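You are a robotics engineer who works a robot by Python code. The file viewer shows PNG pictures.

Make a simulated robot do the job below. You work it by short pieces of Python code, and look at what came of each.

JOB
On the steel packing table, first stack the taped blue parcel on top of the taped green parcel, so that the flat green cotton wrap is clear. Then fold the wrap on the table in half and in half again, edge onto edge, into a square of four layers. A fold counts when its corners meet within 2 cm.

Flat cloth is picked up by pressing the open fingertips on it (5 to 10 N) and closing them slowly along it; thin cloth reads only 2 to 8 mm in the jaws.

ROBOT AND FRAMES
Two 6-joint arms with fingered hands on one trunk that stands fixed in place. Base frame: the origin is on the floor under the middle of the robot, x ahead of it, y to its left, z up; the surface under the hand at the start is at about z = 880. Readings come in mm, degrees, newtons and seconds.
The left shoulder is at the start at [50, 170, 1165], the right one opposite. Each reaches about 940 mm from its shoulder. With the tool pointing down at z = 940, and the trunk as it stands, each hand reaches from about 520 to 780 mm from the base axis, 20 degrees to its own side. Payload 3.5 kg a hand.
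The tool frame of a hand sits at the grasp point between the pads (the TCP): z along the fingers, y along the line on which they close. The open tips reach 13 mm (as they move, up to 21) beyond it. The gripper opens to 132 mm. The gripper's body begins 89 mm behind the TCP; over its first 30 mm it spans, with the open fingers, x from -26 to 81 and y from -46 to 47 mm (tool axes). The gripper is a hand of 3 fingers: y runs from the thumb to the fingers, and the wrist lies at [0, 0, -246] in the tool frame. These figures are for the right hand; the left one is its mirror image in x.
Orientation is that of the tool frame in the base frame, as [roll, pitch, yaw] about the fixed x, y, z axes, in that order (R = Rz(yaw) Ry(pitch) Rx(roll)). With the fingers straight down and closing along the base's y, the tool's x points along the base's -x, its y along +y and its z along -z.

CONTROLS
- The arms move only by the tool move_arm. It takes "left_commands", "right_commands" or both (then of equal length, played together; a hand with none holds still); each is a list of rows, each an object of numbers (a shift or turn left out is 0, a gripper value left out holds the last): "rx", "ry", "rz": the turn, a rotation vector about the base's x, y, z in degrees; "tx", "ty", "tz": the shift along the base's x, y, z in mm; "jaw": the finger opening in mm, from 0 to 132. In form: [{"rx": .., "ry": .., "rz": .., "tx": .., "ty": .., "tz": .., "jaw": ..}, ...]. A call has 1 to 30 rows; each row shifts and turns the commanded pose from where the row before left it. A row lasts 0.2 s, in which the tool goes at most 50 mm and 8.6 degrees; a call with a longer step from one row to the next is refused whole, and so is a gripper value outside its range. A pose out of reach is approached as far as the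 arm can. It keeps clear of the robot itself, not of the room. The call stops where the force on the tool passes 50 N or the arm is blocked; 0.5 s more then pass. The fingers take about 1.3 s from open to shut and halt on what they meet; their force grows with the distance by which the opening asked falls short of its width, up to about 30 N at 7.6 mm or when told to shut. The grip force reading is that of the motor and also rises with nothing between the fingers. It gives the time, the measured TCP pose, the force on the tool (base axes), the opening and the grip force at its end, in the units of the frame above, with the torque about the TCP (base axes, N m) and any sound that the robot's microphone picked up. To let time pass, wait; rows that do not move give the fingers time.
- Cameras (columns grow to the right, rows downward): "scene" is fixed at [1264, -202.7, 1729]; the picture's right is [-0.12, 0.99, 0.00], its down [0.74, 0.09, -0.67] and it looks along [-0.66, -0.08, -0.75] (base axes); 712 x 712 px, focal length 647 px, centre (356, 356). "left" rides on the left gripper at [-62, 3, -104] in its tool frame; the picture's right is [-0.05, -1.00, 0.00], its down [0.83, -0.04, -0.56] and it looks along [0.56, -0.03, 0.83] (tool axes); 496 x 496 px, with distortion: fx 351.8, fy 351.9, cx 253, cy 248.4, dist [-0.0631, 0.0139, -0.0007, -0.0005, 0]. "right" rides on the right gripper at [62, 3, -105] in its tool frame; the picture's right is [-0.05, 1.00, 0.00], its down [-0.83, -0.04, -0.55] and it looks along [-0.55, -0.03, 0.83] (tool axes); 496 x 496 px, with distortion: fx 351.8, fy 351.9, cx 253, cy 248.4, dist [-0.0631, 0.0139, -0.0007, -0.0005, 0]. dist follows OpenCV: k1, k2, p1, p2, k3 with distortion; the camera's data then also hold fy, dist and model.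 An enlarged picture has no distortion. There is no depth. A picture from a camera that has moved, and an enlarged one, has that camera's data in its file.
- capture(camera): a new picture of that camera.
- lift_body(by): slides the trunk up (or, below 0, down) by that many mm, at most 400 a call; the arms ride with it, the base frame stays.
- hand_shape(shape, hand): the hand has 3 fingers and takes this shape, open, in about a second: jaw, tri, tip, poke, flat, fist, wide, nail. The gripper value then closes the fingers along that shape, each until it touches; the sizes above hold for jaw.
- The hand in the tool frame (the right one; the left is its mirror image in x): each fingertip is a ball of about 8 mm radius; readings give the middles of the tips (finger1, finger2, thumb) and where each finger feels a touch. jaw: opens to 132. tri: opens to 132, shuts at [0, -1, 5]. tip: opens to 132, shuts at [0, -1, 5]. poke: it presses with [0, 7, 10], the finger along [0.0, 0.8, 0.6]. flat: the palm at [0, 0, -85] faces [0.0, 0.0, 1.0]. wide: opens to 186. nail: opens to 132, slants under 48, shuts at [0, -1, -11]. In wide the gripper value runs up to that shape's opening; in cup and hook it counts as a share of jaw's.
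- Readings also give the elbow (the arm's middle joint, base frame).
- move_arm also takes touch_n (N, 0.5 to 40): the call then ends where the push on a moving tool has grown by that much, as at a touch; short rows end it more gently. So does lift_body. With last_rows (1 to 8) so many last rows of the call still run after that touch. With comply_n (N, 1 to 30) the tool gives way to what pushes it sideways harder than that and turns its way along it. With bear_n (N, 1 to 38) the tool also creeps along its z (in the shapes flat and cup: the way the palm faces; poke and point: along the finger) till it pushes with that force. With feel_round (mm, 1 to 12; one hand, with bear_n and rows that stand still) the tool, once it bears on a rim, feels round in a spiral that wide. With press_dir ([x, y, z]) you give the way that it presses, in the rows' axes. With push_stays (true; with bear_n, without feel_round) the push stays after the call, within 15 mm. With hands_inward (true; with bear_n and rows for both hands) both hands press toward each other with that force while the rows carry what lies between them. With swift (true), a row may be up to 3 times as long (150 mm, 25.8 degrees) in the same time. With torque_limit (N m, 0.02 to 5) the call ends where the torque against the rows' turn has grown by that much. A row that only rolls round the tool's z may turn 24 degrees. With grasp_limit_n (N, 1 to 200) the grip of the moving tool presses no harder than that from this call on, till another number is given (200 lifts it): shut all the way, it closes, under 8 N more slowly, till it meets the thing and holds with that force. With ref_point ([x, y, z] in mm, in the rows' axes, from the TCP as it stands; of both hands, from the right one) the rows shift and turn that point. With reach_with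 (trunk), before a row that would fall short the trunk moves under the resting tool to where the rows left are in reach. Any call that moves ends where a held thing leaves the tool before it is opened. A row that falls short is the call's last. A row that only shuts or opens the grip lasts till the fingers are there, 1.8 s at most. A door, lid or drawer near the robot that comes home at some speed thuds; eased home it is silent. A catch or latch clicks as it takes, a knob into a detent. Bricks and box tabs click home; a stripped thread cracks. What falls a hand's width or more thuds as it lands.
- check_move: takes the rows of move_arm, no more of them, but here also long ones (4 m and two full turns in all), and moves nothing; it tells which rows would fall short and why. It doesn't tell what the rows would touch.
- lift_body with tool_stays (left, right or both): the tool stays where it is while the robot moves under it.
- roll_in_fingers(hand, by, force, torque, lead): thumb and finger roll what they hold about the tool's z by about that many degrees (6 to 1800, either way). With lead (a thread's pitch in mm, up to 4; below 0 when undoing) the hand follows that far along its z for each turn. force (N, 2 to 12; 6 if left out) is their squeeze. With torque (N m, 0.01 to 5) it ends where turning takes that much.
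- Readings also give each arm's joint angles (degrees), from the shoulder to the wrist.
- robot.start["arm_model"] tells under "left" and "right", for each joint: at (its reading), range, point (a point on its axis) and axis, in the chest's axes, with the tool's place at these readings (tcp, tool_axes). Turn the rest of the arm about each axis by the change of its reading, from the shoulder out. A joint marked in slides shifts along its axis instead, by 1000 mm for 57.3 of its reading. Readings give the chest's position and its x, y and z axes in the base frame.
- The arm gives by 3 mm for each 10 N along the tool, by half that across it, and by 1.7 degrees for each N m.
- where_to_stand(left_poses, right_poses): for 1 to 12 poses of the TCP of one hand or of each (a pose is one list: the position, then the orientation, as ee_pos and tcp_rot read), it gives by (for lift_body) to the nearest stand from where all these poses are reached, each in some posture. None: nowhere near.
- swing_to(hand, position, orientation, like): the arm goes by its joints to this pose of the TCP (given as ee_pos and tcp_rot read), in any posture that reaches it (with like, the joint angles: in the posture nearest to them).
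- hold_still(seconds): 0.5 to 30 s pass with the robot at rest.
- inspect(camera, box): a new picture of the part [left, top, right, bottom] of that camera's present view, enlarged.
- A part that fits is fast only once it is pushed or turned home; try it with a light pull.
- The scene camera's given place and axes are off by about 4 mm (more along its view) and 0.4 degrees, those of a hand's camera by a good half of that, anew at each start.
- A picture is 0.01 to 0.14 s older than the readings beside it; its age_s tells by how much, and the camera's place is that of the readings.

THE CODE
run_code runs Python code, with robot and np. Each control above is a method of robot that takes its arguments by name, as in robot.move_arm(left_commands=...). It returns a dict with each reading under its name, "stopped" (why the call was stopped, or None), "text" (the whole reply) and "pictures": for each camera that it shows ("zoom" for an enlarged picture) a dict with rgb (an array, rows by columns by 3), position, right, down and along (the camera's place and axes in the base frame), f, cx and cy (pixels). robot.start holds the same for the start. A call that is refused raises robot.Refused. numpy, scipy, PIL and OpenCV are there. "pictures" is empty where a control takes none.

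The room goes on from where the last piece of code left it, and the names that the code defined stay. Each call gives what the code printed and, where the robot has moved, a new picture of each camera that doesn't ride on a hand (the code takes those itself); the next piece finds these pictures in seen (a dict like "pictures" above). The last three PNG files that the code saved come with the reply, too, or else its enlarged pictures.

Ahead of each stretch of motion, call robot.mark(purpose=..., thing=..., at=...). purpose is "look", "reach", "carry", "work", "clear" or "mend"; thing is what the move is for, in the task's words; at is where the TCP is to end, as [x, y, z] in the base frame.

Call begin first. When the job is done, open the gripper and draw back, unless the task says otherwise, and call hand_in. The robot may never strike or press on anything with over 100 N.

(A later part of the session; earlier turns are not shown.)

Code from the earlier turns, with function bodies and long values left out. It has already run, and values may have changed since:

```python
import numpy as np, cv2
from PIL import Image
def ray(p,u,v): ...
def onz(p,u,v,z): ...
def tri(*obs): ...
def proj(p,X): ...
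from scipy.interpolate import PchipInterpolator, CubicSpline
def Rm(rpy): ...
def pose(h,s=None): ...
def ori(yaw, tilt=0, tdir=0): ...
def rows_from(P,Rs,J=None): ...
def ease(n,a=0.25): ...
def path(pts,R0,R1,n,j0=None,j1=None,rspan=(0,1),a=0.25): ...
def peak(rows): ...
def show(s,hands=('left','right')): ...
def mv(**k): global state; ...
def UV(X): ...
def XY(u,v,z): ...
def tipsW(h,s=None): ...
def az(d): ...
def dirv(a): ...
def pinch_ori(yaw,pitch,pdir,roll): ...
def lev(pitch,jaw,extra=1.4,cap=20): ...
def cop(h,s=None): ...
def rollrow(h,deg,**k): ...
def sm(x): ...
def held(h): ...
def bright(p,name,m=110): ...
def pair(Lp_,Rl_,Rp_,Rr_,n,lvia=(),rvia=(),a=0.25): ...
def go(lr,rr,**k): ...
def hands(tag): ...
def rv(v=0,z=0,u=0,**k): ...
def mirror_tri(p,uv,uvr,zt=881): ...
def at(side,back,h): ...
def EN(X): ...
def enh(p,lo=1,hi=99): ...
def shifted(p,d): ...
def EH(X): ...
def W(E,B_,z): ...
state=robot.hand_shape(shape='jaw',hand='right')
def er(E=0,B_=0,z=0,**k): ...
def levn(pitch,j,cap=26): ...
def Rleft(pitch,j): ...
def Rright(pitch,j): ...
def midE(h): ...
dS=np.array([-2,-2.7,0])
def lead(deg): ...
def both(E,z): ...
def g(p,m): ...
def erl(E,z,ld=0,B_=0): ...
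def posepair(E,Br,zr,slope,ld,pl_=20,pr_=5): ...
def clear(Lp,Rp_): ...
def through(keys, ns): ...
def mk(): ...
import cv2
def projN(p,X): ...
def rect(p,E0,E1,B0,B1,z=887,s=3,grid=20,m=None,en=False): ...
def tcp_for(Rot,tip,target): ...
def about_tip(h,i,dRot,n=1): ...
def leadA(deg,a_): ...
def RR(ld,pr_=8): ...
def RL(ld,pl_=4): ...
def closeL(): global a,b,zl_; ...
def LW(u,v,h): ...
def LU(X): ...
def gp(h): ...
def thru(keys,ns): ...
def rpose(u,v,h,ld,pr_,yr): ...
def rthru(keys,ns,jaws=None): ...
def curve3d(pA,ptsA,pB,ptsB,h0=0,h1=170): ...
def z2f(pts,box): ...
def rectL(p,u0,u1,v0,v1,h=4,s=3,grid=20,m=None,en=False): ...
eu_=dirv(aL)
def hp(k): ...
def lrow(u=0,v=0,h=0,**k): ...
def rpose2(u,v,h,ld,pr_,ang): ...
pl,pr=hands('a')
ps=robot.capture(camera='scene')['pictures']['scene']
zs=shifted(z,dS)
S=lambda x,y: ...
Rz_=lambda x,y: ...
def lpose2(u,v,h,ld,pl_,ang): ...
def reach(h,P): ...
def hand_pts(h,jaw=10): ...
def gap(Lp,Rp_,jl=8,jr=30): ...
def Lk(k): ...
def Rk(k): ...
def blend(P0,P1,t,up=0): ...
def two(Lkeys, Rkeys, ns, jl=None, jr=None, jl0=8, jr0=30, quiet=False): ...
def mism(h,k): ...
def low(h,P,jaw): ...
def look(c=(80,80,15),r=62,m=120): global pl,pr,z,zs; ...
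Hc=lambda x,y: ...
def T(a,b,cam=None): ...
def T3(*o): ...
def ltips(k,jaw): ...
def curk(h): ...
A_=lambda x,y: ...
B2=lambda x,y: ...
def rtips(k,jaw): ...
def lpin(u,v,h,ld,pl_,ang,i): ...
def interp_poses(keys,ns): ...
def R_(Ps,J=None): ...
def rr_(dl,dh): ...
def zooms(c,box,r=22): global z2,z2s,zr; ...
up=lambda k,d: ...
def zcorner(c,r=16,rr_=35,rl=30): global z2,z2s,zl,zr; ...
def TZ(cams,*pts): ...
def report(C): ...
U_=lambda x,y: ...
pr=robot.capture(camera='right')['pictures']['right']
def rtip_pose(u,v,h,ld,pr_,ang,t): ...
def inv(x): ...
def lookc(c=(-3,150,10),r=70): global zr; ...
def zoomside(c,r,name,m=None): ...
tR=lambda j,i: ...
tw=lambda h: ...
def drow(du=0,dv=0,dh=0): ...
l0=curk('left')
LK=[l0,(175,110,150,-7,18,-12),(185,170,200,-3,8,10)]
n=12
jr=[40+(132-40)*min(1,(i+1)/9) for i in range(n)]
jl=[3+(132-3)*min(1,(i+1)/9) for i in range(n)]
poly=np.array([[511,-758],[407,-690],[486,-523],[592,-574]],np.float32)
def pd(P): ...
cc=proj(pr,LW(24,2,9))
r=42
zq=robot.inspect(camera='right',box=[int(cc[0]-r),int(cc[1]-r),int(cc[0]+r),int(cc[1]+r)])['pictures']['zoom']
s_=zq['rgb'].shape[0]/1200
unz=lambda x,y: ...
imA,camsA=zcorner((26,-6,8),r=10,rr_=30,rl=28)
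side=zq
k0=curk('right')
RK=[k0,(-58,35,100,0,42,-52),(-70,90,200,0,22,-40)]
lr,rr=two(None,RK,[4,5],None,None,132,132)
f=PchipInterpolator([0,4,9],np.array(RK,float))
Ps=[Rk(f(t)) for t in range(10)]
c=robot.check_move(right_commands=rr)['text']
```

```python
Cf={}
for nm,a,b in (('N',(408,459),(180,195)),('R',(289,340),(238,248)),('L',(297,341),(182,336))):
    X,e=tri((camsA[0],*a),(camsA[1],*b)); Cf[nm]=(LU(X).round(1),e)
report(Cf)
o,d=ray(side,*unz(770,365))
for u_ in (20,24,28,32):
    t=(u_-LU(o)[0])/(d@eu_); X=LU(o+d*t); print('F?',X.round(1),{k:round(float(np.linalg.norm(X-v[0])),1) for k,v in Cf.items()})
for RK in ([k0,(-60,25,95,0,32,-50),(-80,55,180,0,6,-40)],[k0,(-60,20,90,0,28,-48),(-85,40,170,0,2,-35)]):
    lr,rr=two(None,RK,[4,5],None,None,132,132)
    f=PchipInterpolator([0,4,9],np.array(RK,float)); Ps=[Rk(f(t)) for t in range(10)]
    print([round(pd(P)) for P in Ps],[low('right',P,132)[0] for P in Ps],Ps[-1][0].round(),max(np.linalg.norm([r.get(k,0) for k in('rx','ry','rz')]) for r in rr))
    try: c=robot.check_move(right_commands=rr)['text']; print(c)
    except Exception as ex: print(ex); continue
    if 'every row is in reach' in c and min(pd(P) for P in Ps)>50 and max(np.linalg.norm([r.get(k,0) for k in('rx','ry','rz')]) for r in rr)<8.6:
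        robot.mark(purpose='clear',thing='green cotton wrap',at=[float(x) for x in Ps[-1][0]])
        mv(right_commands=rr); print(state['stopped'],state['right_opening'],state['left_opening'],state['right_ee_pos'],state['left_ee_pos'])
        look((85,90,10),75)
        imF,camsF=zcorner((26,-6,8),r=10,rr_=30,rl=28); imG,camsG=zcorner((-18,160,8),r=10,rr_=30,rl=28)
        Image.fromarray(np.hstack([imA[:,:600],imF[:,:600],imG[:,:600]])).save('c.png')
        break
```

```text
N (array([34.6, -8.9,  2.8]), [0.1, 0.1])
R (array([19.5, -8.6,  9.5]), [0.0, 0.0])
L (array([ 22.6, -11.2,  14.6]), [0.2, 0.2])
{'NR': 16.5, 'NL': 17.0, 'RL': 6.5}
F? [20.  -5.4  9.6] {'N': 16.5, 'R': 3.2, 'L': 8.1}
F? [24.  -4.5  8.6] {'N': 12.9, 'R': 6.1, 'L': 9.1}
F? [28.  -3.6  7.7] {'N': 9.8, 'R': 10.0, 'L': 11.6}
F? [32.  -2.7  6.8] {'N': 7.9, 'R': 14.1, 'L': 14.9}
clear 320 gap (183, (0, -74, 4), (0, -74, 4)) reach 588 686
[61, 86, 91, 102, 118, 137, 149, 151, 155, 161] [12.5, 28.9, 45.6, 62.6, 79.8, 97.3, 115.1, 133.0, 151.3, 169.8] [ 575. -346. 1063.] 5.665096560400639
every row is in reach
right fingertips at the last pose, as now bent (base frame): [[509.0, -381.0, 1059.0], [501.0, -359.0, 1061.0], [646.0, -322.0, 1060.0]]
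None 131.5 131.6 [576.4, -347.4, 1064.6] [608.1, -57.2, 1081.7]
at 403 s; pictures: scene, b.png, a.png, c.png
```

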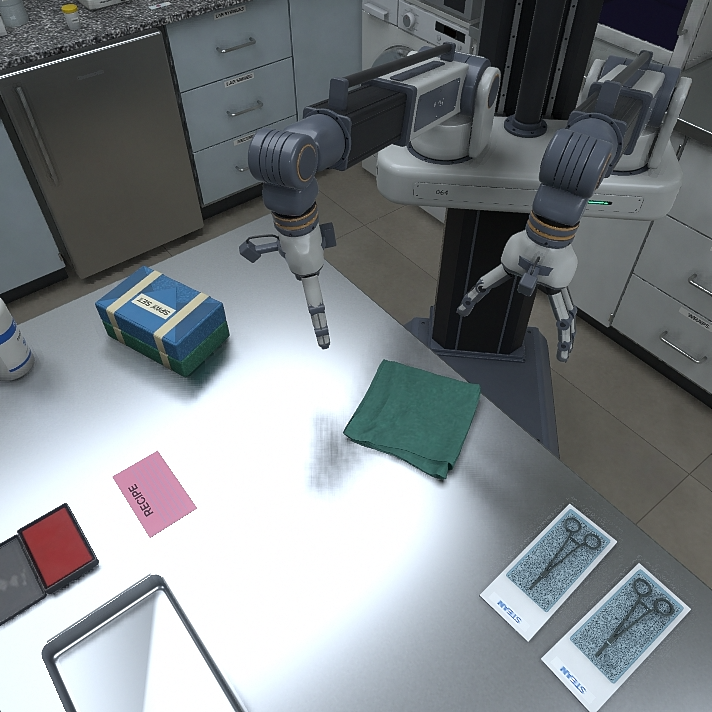

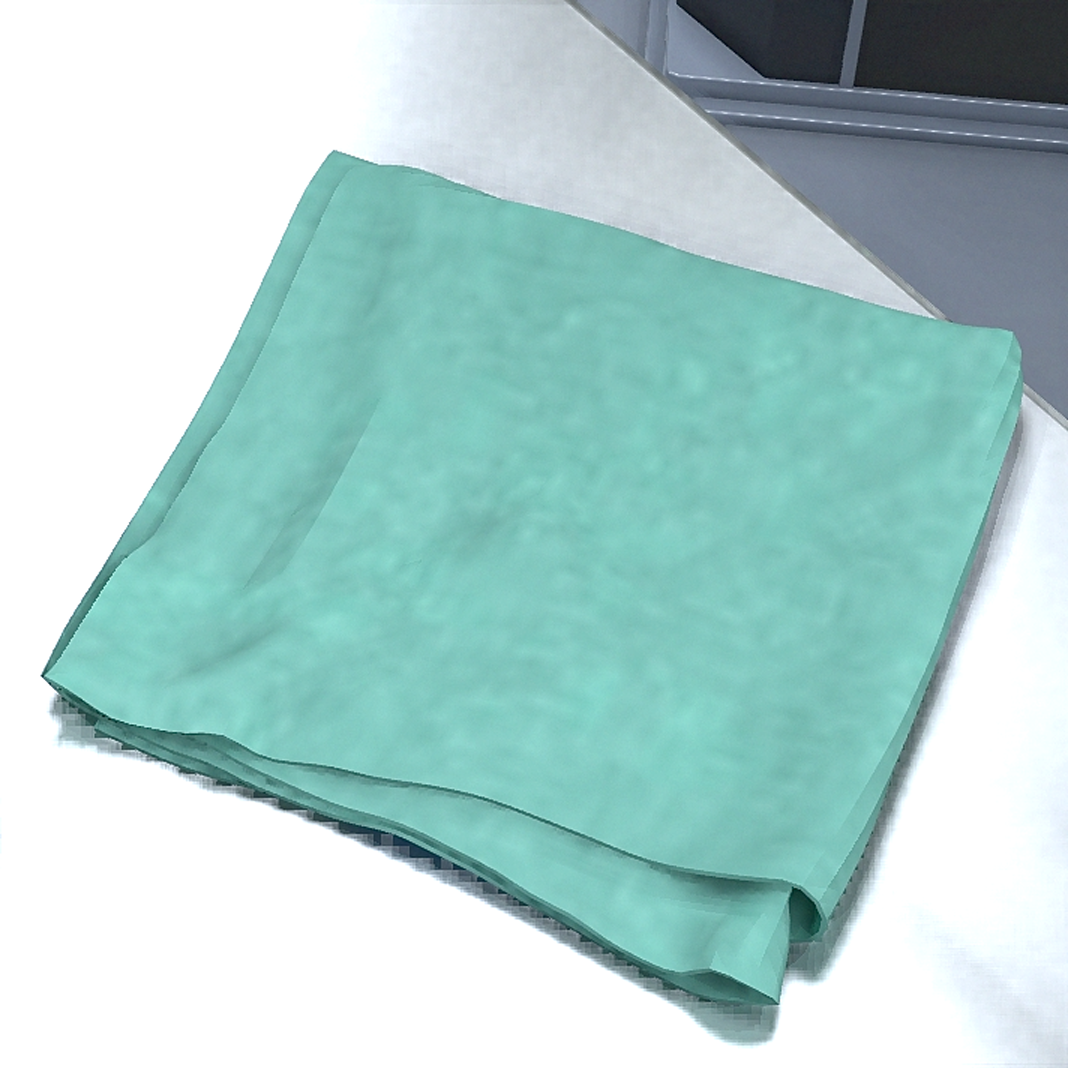

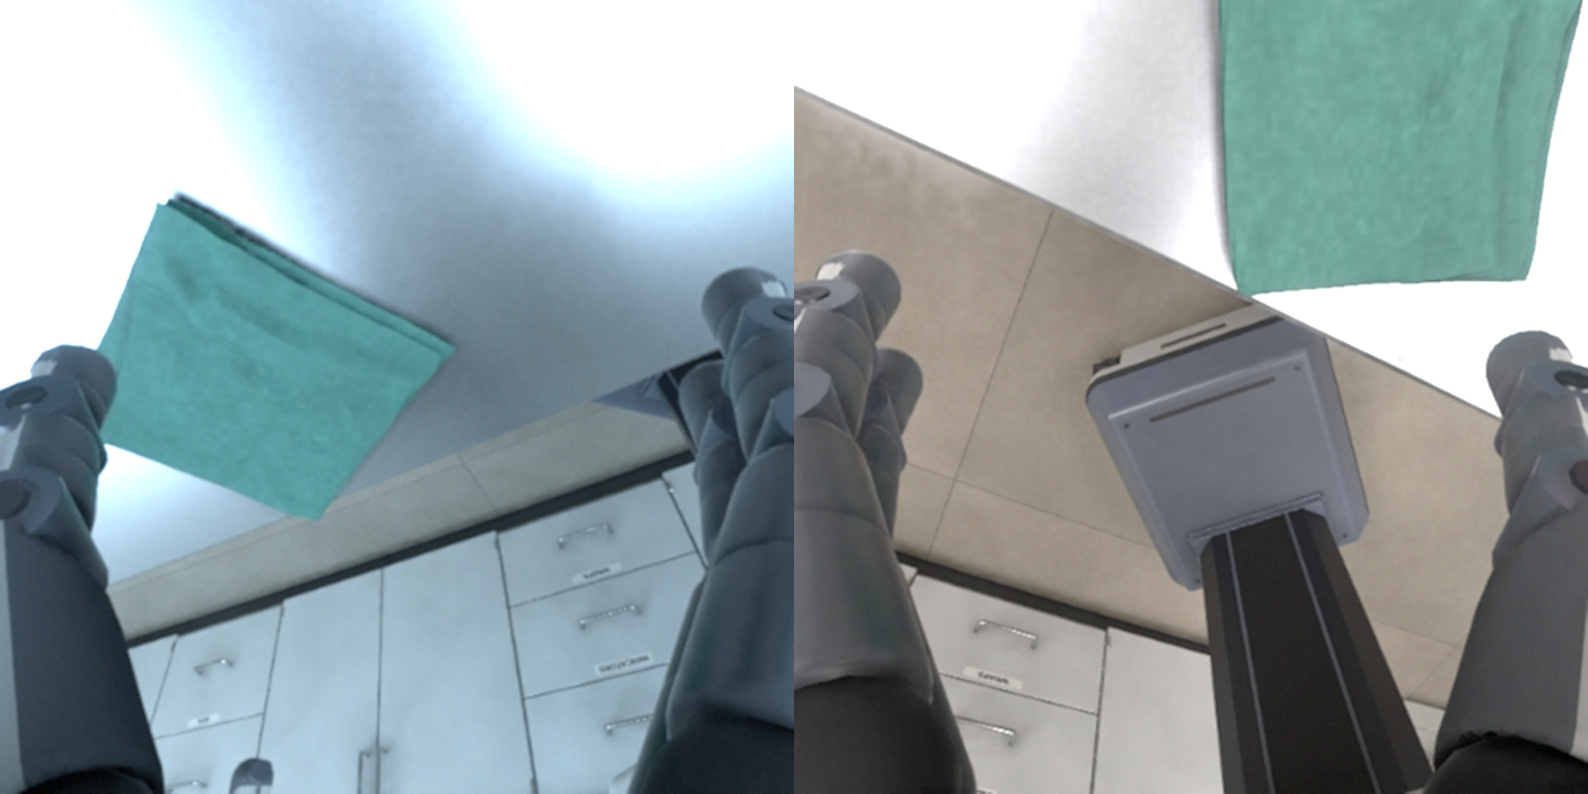

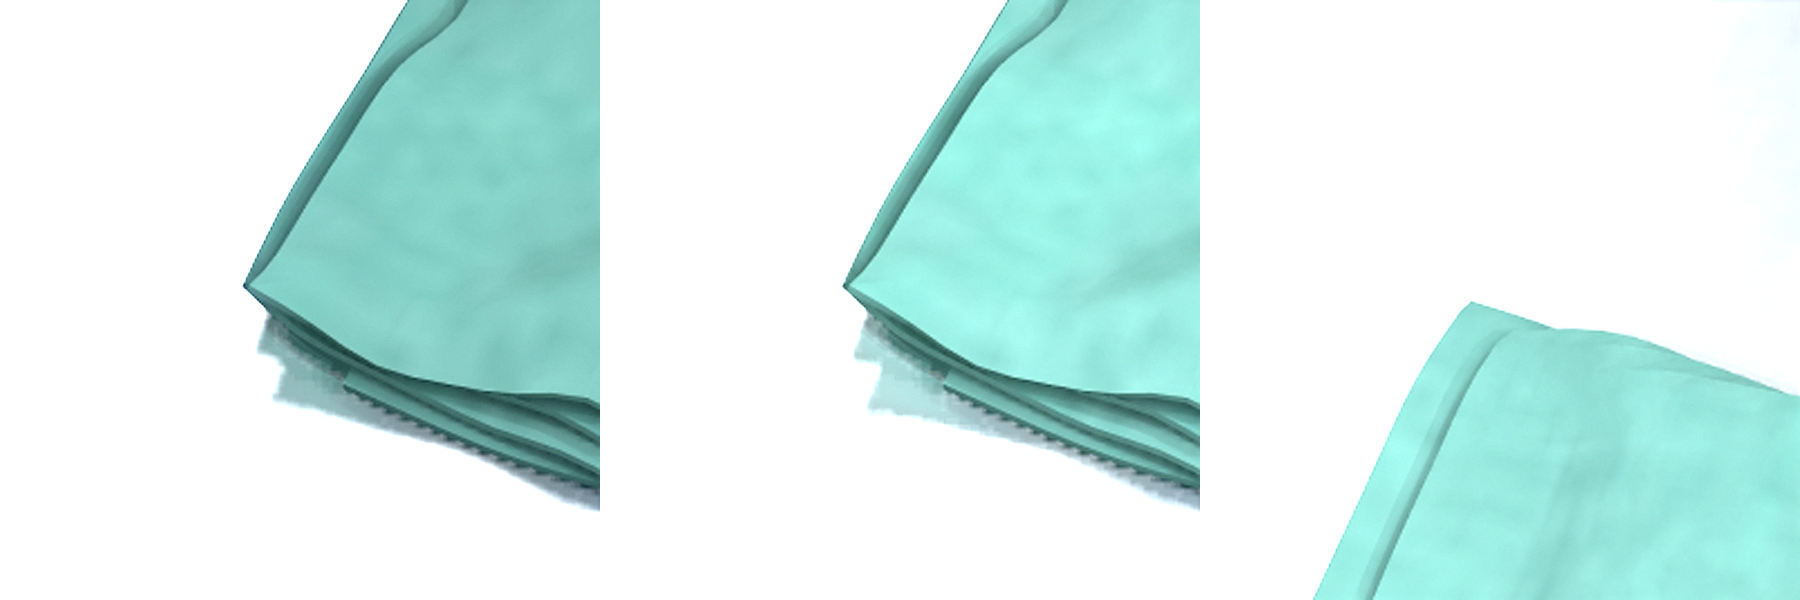

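```python
for nm,px in (('outer',(826,925)),('inner',(779,1002))): print(nm,LU(onz(zs,*S(*px),880.5+9)).round(1))
a=robot.start['pictures']['scene']['rgb']; b=robot.capture(camera='scene')['pictures']['scene']['rgb']
Image.fromarray(np.hstack([a,b])).save('a.png')
```

```text
outer [190.3  43.8   9. ]
inner [192.5  21.9   9. ]
at 403 s; pictures: a.png
```

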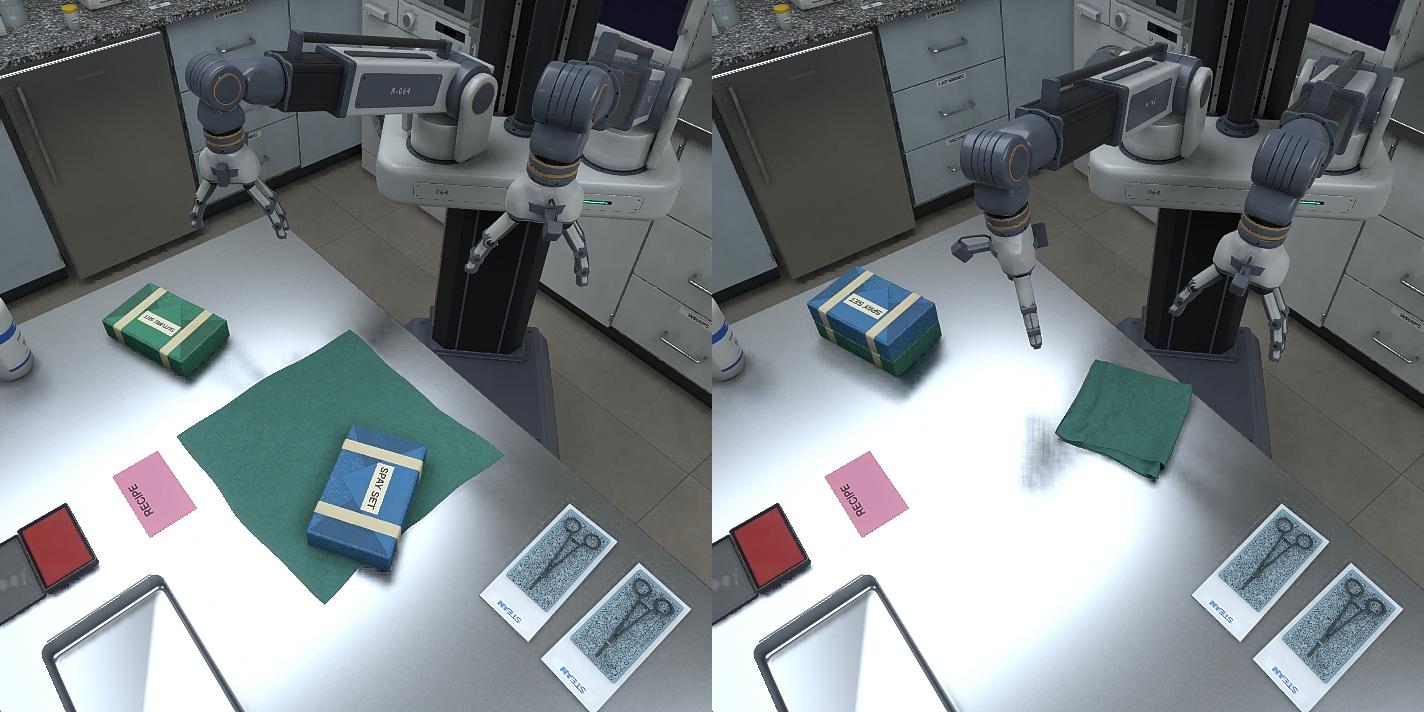

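```python
imC,camsC=zcorner((143,188,12),r=12,rr_=25,rl=28)
imM,camsM=zcorner((183,38,12),r=12,rr_=25,rl=28)
Image.fromarray(np.vstack([imC,imM])).save('a.png')
cc=proj(shifted(ps,dS),LW(165,115,10)); r=52
z6=robot.inspect(camera='scene',box=[int(cc[0]-r),int(cc[1]-r),int(cc[0]+r),int(cc[1]+r)])['pictures']['zoom']; z6s=shifted(z6,dS)
a=z6['rgb'][...,1].astype(float); Image.fromarray(cv2.resize((np.clip((a-20)/(115-20),0,1)**1.3*255).astype(np.uint8),(1100,1100),interpolation=cv2.INTER_CUBIC)).save('b.png')
print(LU(pl['position']),LU(pr['position']))
```

```text
[200.3 131.  313.4] [-130.5   -0.5  281.7]
at 403 s; pictures: a.png, b.png
```

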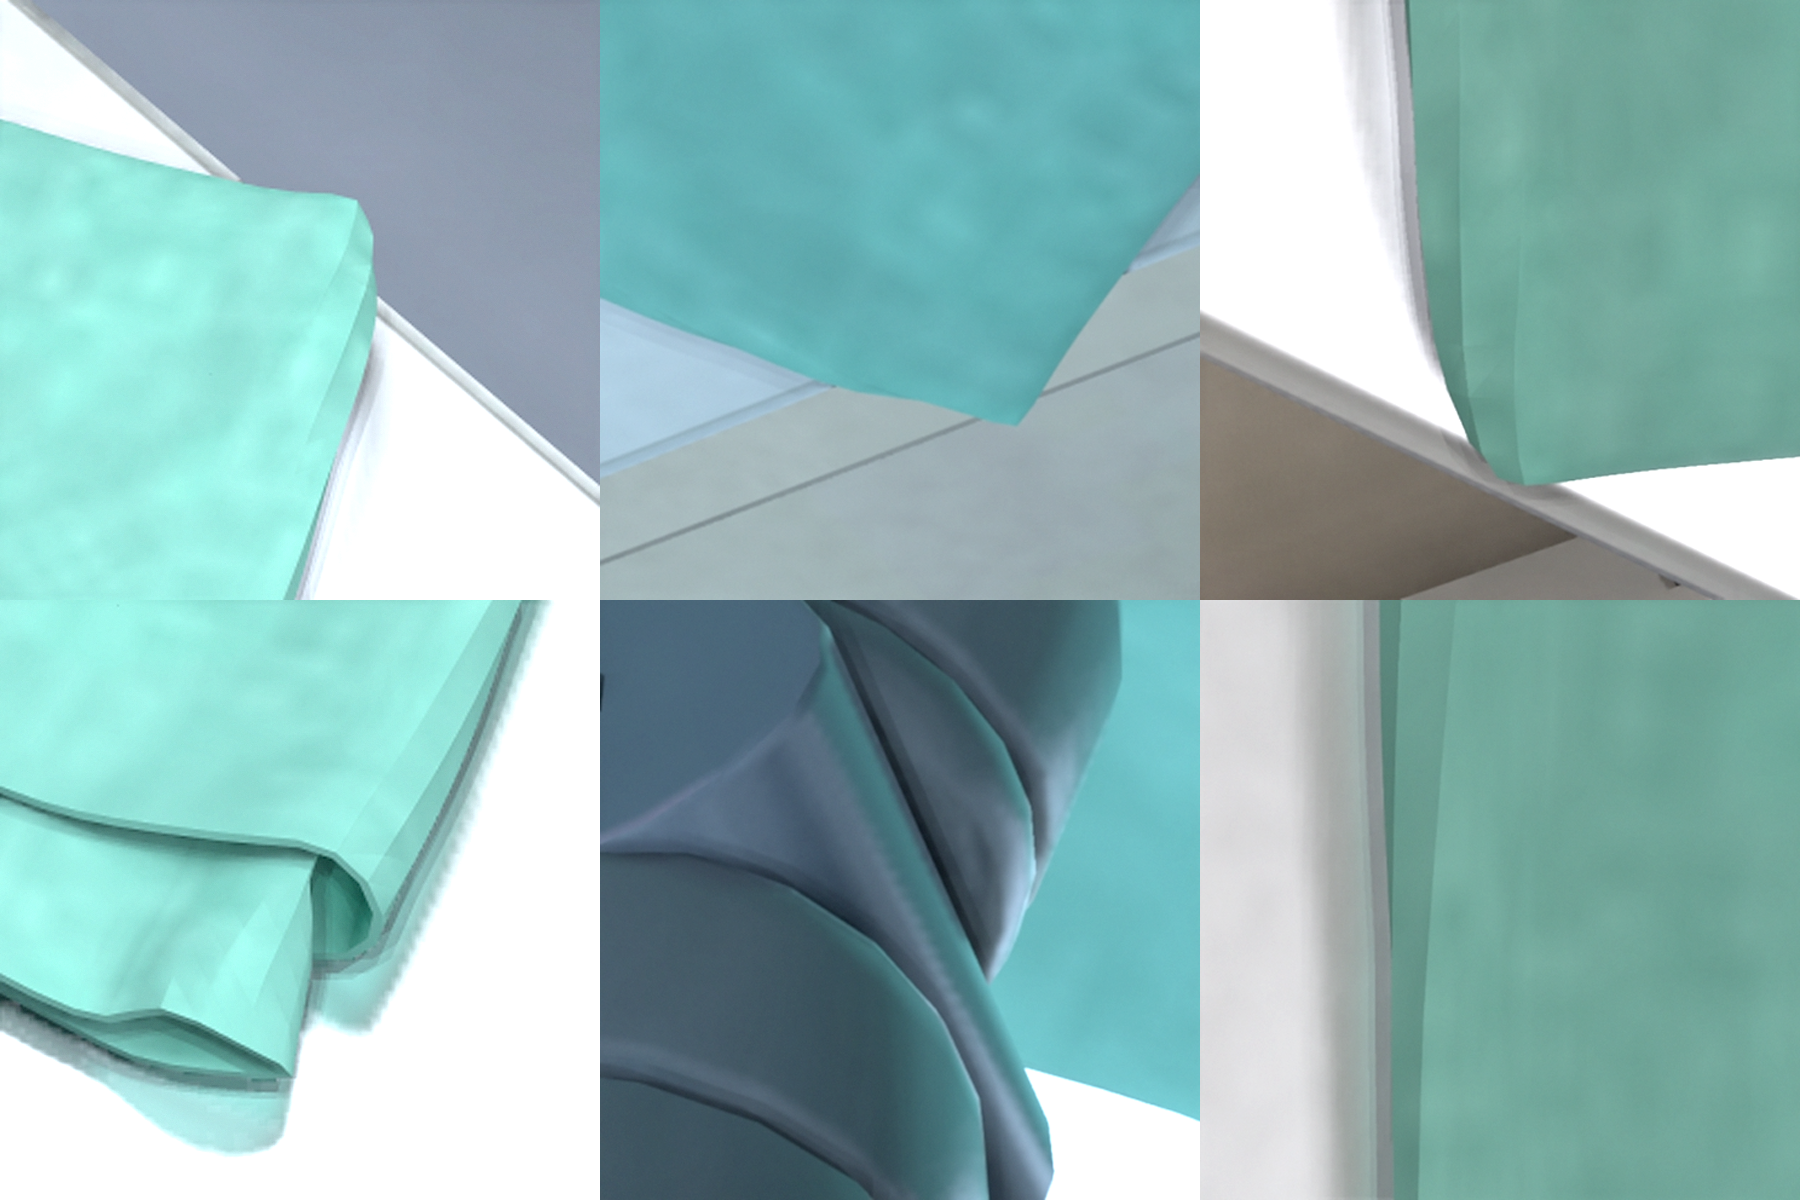

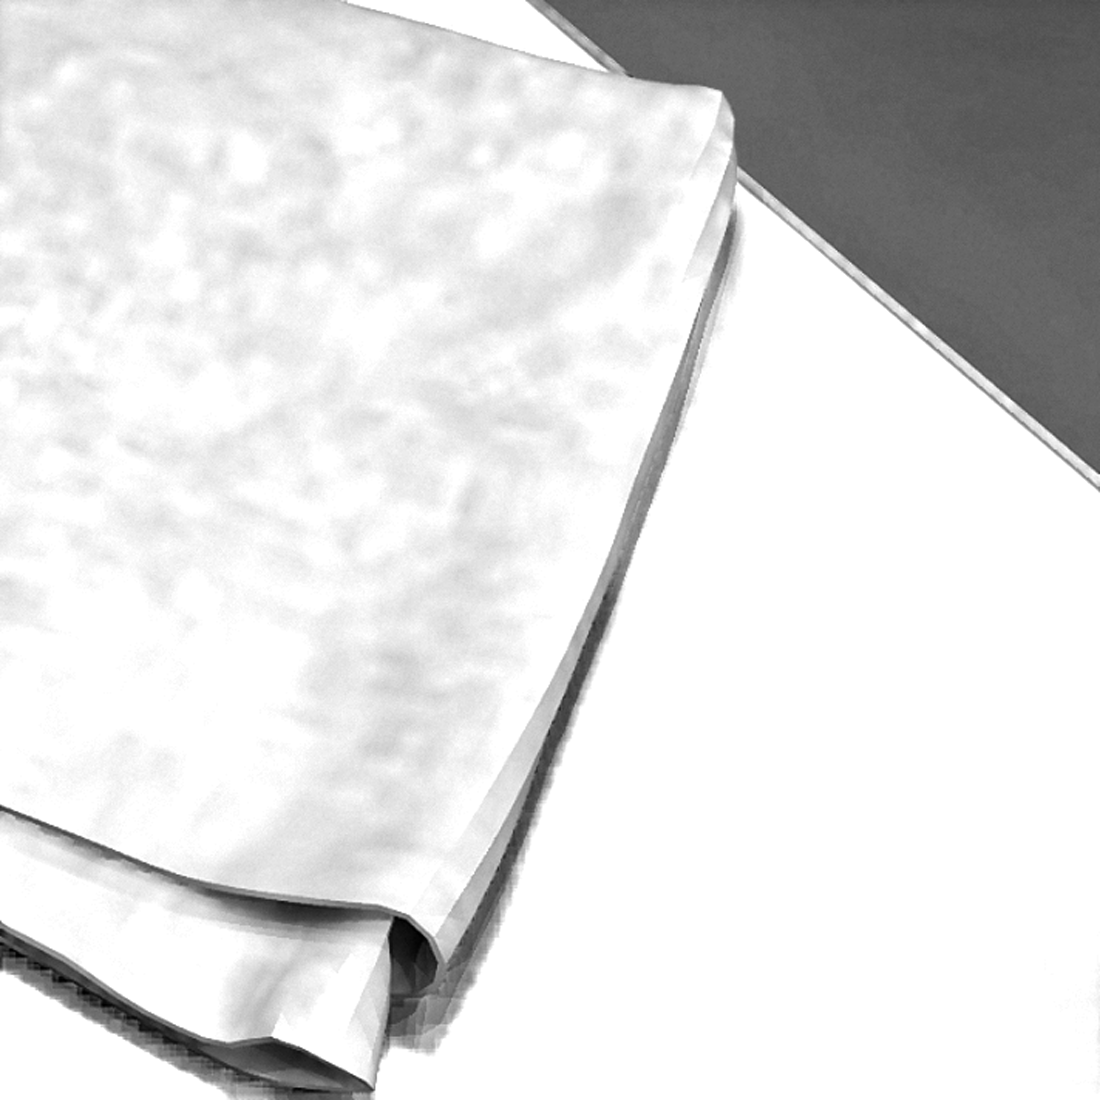

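Request:
hand_in()

```text
Handed in.
```

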